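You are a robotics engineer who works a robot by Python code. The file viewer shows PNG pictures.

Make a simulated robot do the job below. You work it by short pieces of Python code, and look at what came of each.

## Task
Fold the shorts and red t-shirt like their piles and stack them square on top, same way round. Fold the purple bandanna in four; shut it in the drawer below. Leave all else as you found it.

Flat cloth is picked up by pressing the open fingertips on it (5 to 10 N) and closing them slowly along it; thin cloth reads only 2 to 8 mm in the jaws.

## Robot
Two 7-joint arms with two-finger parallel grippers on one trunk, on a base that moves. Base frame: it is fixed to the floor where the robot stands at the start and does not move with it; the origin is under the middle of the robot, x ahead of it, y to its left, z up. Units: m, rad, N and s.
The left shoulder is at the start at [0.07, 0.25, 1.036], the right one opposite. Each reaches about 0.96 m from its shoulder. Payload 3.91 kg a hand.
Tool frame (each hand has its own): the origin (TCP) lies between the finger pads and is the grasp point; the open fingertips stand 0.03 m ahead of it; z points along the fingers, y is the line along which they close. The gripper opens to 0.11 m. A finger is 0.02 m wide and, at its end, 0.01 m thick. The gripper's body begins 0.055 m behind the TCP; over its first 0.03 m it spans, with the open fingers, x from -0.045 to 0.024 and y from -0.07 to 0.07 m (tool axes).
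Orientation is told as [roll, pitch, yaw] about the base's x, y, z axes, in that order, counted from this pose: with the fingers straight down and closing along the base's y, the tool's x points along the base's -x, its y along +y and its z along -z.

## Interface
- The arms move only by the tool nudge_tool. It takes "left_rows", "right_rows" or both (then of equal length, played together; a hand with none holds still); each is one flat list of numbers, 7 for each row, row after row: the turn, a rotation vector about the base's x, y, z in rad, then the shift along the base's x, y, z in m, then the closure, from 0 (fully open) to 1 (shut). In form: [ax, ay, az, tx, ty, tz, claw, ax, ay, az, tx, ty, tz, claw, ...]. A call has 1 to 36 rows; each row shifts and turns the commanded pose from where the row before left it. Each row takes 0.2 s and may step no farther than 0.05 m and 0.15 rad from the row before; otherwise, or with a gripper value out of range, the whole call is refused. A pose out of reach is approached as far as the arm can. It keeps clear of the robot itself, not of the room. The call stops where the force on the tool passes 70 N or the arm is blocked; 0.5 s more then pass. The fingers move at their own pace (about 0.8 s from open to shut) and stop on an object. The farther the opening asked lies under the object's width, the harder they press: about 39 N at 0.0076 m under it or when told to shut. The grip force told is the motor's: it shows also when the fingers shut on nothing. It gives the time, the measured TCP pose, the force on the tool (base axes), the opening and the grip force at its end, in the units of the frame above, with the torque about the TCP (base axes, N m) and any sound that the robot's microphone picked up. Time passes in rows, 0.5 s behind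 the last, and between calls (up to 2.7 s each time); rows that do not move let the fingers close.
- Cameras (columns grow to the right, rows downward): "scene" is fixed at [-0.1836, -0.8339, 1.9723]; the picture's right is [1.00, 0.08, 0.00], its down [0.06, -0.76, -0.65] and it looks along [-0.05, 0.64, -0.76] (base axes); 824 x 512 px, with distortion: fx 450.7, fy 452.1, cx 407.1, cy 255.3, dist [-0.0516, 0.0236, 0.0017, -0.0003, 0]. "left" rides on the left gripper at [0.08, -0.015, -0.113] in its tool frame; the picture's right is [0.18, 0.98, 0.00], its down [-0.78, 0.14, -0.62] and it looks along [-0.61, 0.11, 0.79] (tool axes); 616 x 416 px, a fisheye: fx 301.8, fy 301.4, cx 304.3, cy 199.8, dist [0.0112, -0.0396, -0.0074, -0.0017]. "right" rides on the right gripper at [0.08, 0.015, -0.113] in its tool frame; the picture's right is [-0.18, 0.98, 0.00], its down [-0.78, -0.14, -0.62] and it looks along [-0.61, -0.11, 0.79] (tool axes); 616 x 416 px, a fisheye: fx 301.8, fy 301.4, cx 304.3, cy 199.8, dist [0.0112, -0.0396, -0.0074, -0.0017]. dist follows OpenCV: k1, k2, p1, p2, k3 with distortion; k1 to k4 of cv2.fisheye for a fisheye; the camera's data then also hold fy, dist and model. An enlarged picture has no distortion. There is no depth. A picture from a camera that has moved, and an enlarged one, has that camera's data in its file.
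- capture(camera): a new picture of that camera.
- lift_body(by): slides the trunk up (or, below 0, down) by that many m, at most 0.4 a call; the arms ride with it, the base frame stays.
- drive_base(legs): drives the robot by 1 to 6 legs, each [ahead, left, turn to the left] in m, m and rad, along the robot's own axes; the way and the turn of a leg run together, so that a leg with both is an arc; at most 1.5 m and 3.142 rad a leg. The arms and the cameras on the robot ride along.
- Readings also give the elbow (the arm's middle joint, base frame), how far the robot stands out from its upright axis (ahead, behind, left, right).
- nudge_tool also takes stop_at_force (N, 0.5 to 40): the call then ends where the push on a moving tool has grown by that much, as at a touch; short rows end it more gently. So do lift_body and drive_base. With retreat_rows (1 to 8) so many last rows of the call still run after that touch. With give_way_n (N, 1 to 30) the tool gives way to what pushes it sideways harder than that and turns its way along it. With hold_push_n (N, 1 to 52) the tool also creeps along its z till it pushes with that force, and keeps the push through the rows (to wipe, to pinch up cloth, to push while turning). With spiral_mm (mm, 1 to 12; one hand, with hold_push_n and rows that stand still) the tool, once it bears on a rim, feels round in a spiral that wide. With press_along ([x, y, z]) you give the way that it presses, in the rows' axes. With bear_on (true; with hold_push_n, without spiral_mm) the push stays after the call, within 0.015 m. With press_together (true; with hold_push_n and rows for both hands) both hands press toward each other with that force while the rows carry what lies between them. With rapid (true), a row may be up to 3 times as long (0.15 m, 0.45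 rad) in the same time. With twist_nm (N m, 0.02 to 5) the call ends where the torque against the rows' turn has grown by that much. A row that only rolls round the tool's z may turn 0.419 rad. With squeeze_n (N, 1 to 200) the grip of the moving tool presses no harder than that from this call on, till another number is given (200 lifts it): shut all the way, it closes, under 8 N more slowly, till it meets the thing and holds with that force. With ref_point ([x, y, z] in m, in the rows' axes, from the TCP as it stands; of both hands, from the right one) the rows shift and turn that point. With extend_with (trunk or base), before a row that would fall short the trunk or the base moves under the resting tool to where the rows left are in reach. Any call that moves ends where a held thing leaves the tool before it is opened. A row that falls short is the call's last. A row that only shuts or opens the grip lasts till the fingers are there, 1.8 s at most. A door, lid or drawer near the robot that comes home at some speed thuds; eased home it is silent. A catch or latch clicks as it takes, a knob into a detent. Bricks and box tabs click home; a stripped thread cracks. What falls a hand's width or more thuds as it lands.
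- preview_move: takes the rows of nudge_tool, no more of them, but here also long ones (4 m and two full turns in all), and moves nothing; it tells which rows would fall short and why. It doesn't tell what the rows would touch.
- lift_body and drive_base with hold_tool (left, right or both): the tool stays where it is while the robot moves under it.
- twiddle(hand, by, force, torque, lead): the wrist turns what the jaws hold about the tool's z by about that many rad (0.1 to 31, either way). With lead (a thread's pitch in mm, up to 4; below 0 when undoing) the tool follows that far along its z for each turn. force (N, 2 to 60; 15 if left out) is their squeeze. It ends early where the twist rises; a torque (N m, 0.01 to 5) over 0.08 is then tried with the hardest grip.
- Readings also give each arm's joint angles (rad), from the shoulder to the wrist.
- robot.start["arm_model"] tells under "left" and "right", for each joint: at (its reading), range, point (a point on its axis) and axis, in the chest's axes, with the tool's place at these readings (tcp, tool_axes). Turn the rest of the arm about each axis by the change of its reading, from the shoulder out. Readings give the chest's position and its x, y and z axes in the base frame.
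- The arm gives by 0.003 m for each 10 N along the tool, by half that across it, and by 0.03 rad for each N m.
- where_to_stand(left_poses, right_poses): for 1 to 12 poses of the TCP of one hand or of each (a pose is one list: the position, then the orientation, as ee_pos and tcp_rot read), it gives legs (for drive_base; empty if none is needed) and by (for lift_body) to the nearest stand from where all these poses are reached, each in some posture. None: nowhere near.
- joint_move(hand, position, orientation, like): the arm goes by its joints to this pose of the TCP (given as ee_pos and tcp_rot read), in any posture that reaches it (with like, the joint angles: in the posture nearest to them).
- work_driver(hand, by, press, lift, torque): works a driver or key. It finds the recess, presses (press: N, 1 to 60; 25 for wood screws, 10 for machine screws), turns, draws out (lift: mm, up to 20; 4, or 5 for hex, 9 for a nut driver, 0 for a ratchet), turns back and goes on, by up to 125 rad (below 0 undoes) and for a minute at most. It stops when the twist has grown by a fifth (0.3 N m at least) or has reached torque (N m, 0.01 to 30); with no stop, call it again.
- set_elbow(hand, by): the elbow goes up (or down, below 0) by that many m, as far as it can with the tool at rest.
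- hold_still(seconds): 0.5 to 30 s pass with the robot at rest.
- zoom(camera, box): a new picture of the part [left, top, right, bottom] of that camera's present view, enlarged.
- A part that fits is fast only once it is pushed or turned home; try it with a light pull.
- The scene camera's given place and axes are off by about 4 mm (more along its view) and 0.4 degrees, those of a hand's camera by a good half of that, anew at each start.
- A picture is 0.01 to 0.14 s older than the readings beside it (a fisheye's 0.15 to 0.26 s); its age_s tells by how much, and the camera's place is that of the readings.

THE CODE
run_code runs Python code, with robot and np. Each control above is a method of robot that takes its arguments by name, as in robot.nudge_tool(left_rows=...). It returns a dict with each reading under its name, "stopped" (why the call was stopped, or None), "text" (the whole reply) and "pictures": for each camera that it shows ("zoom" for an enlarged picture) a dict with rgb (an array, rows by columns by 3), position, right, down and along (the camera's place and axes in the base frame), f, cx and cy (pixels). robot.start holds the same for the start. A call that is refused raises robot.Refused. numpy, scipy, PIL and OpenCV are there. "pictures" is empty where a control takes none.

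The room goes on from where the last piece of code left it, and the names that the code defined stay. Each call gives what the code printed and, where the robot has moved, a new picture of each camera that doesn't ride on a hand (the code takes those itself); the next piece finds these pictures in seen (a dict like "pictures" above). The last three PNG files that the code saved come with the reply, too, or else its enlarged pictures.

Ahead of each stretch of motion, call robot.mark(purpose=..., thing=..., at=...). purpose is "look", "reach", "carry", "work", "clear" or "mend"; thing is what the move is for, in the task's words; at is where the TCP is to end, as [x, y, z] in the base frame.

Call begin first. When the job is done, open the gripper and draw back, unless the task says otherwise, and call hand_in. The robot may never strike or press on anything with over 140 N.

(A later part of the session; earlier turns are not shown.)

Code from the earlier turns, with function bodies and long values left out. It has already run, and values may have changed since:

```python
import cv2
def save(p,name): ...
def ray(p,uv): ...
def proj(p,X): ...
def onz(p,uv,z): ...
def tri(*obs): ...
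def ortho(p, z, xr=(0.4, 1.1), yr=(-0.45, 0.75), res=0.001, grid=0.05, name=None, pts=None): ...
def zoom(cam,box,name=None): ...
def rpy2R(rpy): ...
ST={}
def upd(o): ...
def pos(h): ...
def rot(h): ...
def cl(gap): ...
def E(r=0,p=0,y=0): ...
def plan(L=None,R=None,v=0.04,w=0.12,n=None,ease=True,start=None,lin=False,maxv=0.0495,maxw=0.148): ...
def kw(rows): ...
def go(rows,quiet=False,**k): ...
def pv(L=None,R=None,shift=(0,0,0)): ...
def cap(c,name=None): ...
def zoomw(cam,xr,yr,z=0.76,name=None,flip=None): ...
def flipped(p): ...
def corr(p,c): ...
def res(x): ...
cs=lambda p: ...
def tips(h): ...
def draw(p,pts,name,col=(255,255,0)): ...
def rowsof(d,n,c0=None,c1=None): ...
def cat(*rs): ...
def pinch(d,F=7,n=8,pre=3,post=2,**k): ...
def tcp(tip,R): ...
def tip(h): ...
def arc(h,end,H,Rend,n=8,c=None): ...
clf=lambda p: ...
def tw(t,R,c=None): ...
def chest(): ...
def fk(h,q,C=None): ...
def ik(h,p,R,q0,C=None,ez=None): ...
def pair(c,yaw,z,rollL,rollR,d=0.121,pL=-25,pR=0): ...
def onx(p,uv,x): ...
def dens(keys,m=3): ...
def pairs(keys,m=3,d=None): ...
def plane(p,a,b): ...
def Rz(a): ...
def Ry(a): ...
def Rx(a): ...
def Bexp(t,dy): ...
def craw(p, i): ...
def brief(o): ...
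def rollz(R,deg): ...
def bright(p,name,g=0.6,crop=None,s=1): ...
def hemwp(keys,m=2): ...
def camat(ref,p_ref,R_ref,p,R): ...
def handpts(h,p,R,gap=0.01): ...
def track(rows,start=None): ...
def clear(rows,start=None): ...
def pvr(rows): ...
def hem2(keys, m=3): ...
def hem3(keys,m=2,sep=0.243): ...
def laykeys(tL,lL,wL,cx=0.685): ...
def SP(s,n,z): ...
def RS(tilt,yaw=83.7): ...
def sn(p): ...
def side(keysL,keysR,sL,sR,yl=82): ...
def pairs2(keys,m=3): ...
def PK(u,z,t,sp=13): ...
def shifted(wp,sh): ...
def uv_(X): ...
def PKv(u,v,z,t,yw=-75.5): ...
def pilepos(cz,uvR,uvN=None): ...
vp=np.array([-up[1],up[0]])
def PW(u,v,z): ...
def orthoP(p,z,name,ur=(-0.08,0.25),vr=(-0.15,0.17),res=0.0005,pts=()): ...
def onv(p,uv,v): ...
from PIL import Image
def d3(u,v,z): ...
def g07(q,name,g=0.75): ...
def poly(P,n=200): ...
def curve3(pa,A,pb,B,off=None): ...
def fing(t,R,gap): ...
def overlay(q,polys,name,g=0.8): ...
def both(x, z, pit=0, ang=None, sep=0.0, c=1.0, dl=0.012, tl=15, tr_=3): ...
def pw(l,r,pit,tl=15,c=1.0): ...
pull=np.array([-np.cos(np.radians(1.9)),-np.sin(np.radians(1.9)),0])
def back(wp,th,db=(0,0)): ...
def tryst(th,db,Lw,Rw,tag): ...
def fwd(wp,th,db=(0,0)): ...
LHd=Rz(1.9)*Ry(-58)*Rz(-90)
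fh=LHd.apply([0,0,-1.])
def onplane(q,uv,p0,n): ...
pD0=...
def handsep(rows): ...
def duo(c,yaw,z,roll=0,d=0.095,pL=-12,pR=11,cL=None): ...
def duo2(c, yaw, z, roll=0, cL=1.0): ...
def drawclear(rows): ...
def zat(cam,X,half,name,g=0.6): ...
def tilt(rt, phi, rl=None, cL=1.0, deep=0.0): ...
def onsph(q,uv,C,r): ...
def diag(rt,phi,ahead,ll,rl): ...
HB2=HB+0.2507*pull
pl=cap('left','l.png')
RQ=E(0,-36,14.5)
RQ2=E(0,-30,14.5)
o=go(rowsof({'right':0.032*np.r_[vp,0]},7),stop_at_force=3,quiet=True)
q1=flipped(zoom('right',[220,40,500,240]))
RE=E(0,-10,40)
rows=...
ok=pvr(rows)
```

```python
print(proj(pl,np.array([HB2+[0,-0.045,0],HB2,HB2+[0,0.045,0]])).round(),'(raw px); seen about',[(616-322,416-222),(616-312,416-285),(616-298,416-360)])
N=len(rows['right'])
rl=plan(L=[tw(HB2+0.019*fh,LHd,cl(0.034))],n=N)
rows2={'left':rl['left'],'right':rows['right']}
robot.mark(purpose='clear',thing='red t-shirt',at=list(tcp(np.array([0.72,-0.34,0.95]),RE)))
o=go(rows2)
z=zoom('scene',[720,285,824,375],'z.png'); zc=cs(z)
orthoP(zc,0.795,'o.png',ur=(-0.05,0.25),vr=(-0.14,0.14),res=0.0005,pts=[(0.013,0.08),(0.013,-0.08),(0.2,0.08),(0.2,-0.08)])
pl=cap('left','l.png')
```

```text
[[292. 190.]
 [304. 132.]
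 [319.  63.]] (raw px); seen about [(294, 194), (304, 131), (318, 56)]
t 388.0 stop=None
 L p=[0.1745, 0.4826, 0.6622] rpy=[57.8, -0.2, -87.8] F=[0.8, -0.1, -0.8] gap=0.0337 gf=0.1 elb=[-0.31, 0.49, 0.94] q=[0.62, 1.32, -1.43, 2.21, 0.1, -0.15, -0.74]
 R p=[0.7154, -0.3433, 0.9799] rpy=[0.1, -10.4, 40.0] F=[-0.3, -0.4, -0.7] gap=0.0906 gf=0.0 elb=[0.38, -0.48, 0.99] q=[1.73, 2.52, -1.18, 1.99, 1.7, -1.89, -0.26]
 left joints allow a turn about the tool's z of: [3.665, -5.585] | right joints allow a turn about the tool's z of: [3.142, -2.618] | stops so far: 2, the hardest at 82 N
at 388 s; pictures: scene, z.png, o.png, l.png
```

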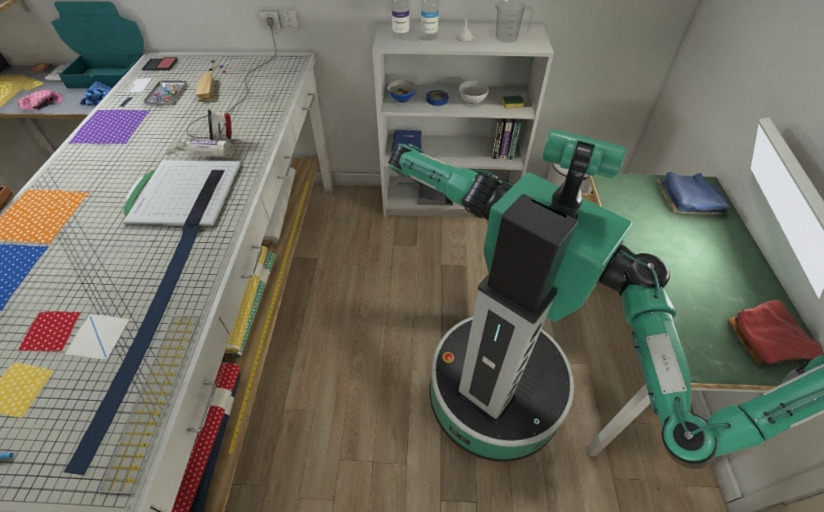

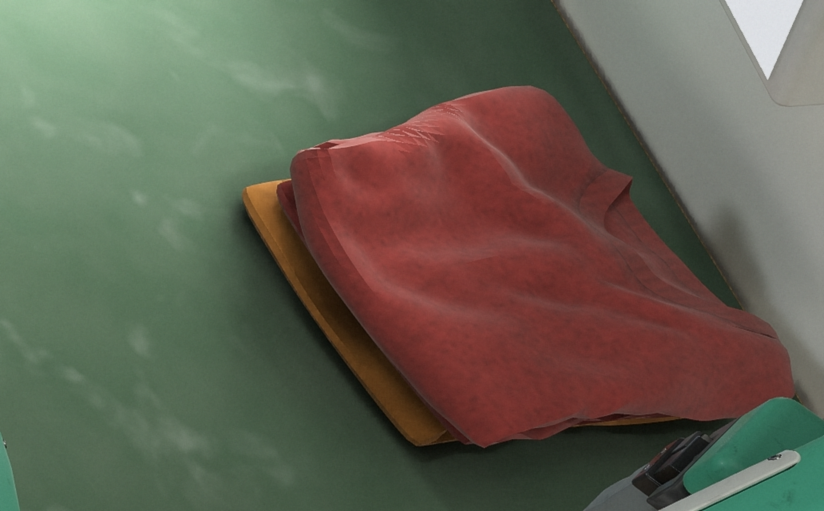

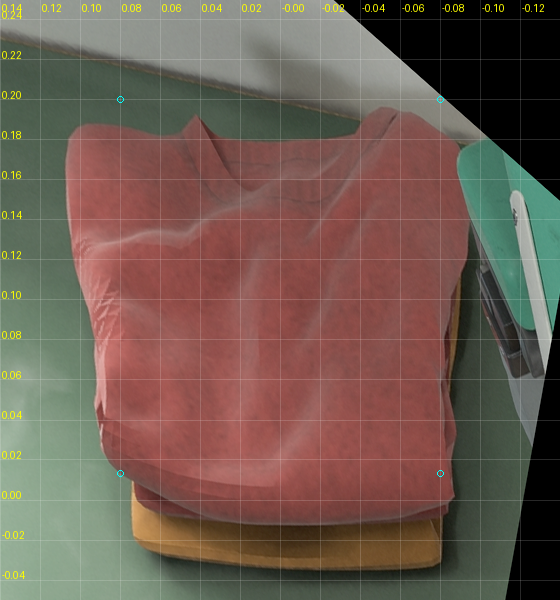

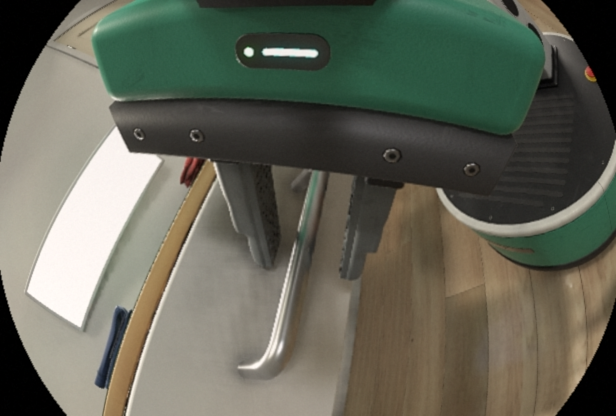

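```python
robot.mark(purpose='work',thing='drawer',at=[float(v) for v in pD0])
o=go(cat(rowsof({'left':[0,0,0]},3,cl(0.034),1.0),rowsof({'left':[0,0,0]},2,1.0,1.0)),squeeze_n=200,quiet=True)
print(ST['left_finger_gap'])
if 0.005<ST['left_finger_gap']<0.016:
    rows=plan(L=[(pos('left')-0.225*pull,None,1.0)],v=0.016)
    o=go(rows,give_way_n=8)
    if not o['stopped']:
        o=go(rowsof({'left':-0.042*pull},10),stop_at_force=14,give_way_n=8)
        print([l for l in o['text'].split('\n') if 'sound' in l.lower() or 'heard' in l.lower()])
print('still open by',(pos('left')-pD0)@pull)
pl=cap('left','l.png')
```

```text
0.0097
t 393.3 stop=None
 L p=[0.3937, 0.49, 0.6627] rpy=[57.9, -0.5, -87.8] F=[-12.9, -0.5, 3.3] gap=0.0097 gf=39.0 elb=[-0.12, 0.56, 0.86] q=[0.95, 0.77, -1.56, 1.92, 0.36, -0.43, -0.8]
 R p=[0.7148, -0.3437, 0.9803] rpy=[0.1, -10.4, 40.0] F=[-0.4, -0.5, -0.6] gap=0.0906 gf=0.1 elb=[0.38, -0.48, 0.99] q=[1.74, 2.52, -1.18, 1.99, 1.7, -1.89, -0.26]
 left joints allow a turn about the tool's z of: [3.84, -5.061] | stops so far: 2, the hardest at 82 N
t 395.9 stop=stopped in row 10 (left hand): the force on the tool changed by as much as was asked; the commanded pose now lies on the row's line, as far along as the tool got
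 L p=[0.4258, 0.491, 0.662] rpy=[57.6, -0.6, -87.6] F=[-5.0, -0.9, 0.9] gap=0.0097 gf=39.2 elb=[-0.09, 0.57, 0.85] q=[0.98, 0.7, -1.56, 1.86, 0.39, -0.45, -0.81]
 R p=[0.7153, -0.344, 0.9798] rpy=[0.2, -10.3, 39.9] F=[-0.3, -0.6, -0.6] gap=0.0906 gf=0.0 elb=[0.38, -0.48, 0.99] q=[1.73, 2.52, -1.18, 1.99, 1.7, -1.89, -0.26]
 left joints allow a turn about the tool's z of: [3.84, -4.712] | heard: thud | stops so far: 2, the hardest at 82 N | stopped in row 10 (left hand): the force on the tool changed by as much as was asked; the commanded pose now lies on the row's line, as far along as the tool got
['heard: thud']
still open by -0.00017336590047756312
at 396 s; pictures: scene, l.png
```

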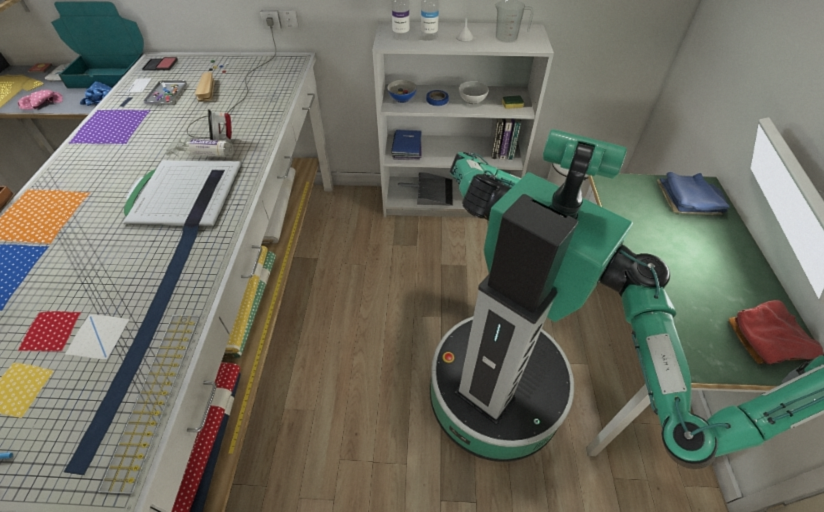

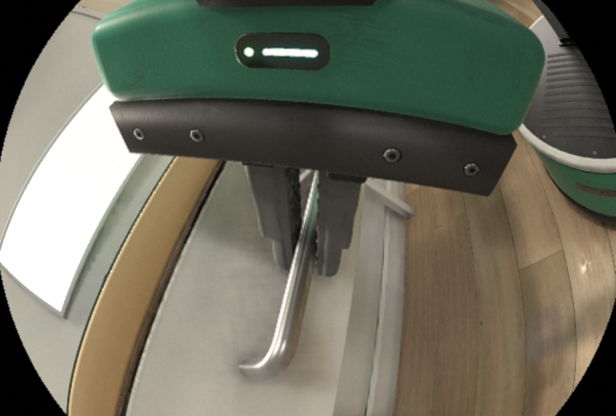

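```python
t=tip('left'); Rl=rot('left')
st={'left':(pos('left'),Rl,cl(0.034))}
r2=plan(L=[tw(t-0.045*fh,Rl,cl(0.034)),tw(np.array([0.30,0.52,0.76]),Rz(8)*Ry(-45)*Rz(-90),cl(0.09))],v=0.03,start=st)
rows=cat(rowsof({'left':[0,0,0]},3,cl(0.034),cl(0.034)),r2)
ok=pvr(rows)
if ok:
    robot.mark(purpose='clear',thing='drawer',at=list(tcp(np.array([0.30,0.52,0.76]),Rz(8)*Ry(-45)*Rz(-90))))
    o=go(rows)
    pl=cap('left','l.png')
    z=zoom('scene',[650,160,745,225],'z.png')
    z2=zoom('scene',[540,110,824,420],'z2.png')
```

```text
11 rows: every row is in reach
left panel min 0.540 at row 1 (last 0.628); body over table 1.000
t 399.8 stop=None
 L p=[0.2798, 0.518, 0.7813] rpy=[45.2, 0.1, -82.1] F=[1.0, 0.0, -0.8] gap=0.0902 gf=0.0 elb=[-0.21, 0.57, 0.98] q=[1.3, 1.09, -1.64, 2.26, 0.86, -0.71, -0.97]
 R p=[0.7154, -0.3434, 0.9797] rpy=[0.1, -10.3, 40.0] F=[0.0, -0.7, -0.8] gap=0.0906 gf=0.0 elb=[0.38, -0.48, 0.99] q=[1.74, 2.52, -1.18, 1.99, 1.7, -1.89, -0.26]
 left joints allow a turn about the tool's z of: [2.793, -5.236] | stops so far: 2, the hardest at 82 N
at 400 s; pictures: scene, l.png, z.png, z2.png
```

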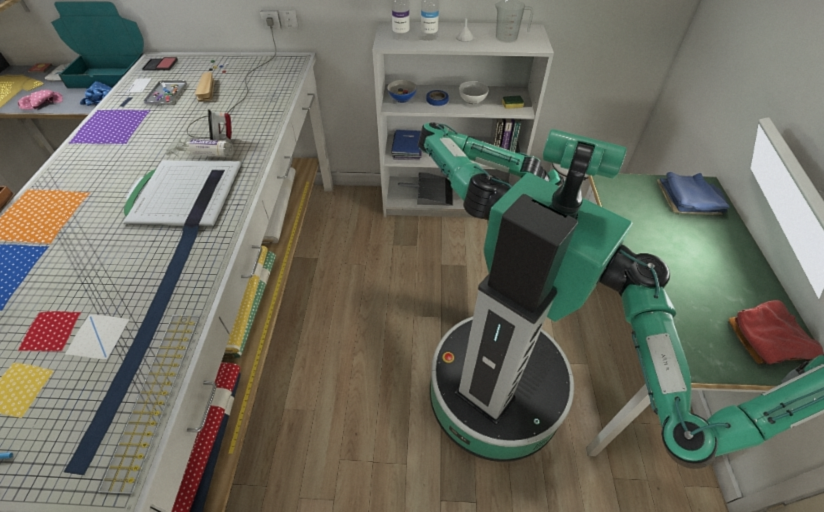

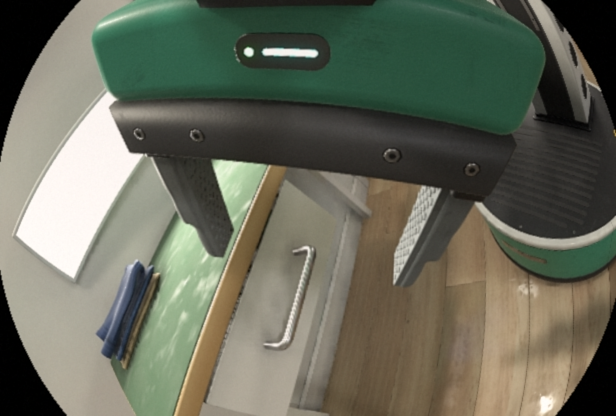

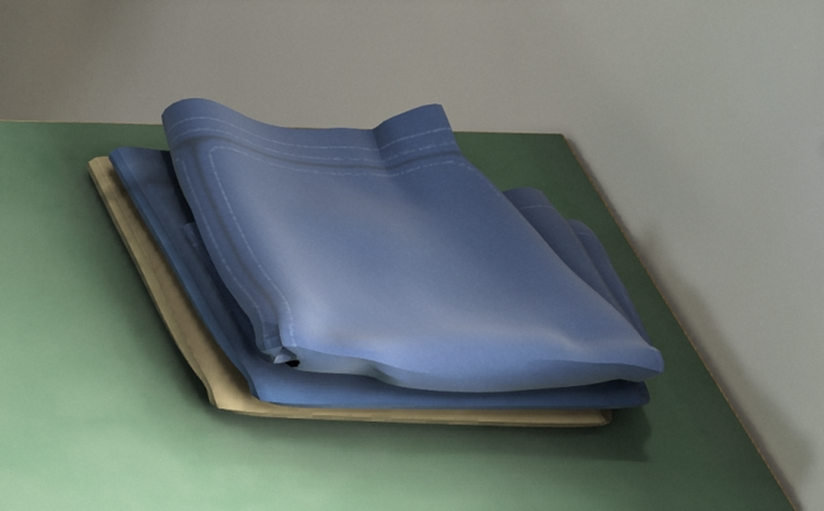

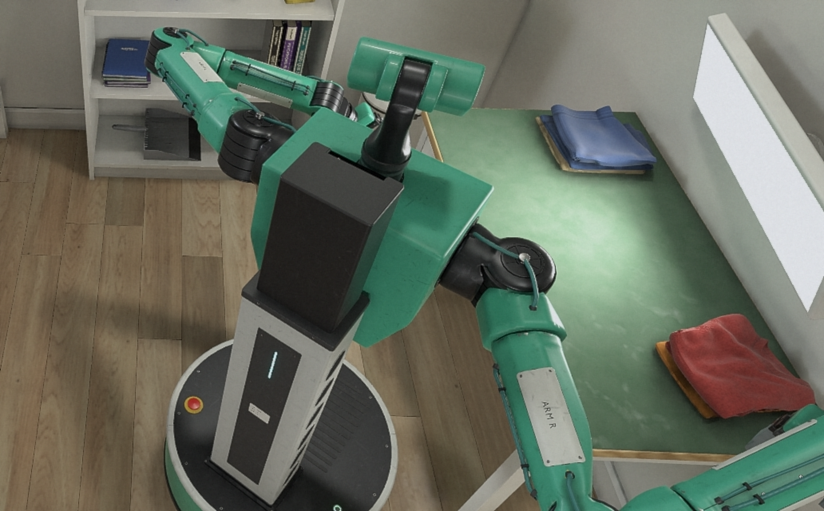

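```python
qh2=zoomw('left',(0.41,0.49),(0.33,0.64),0.66); g07(qh2,'a.png',0.8)
overlay(qh2,[np.array([[0.4372,0.443,0.6566],[0.4324,0.5416,0.6566]])],'a.png')
s0=np.asarray(robot.start['pictures']['scene']['rgb']).astype(float); s1=np.asarray(cap('scene')['rgb']).astype(float)
d=np.abs(cv2.GaussianBlur(s0,(3,3),0)-cv2.GaussianBlur(s1,(3,3),0)).max(2)
I=np.vstack([s0,np.repeat(np.clip(d*4,0,255)[...,None],3,2)]).astype(np.uint8); Image.fromarray(I).save('d.png')
```

```text
at 400 s; pictures: a.png, d.png
```

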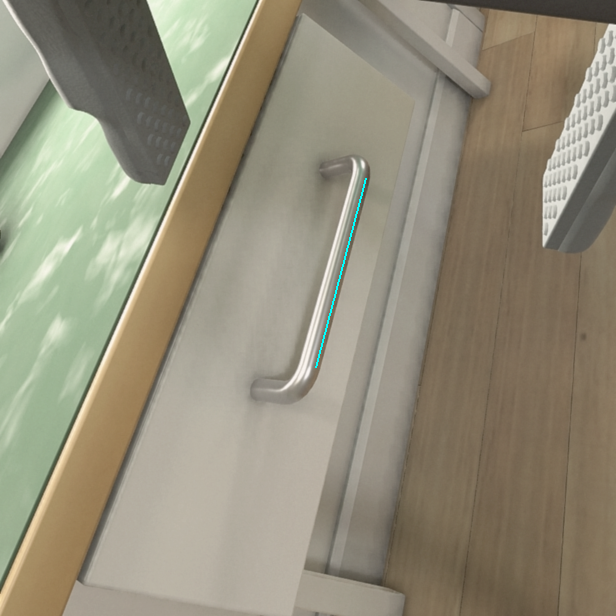

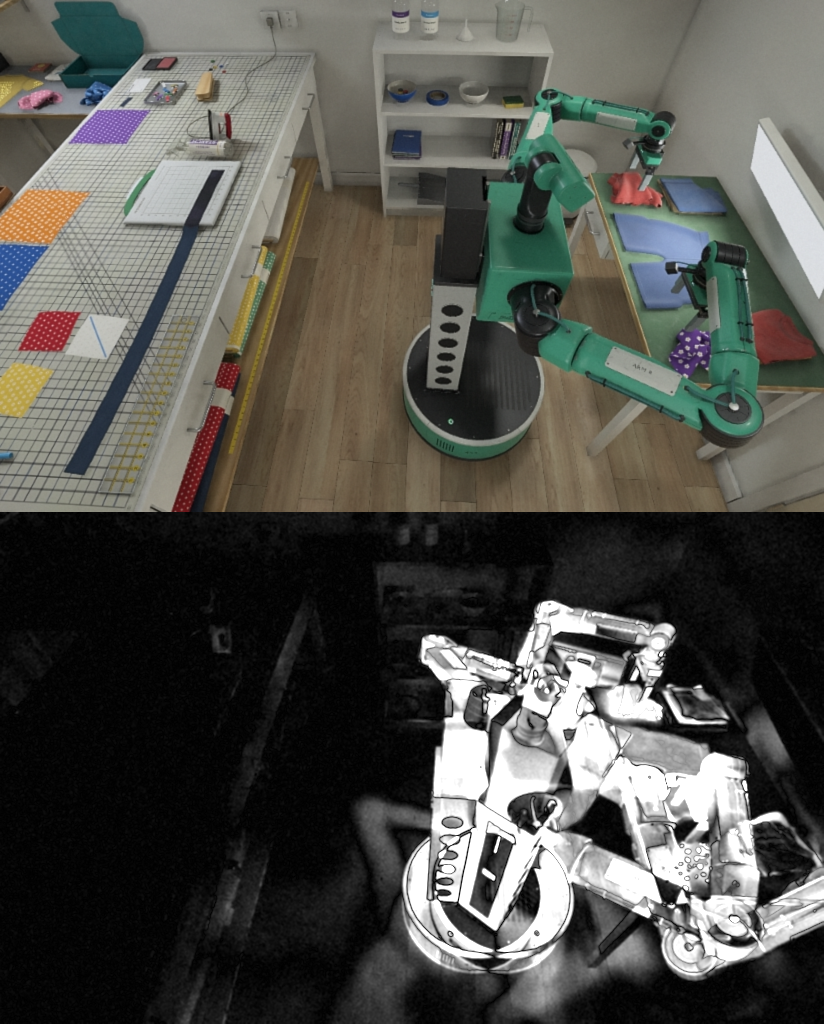

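Request:
hand_in()

```text
Handed in.
```

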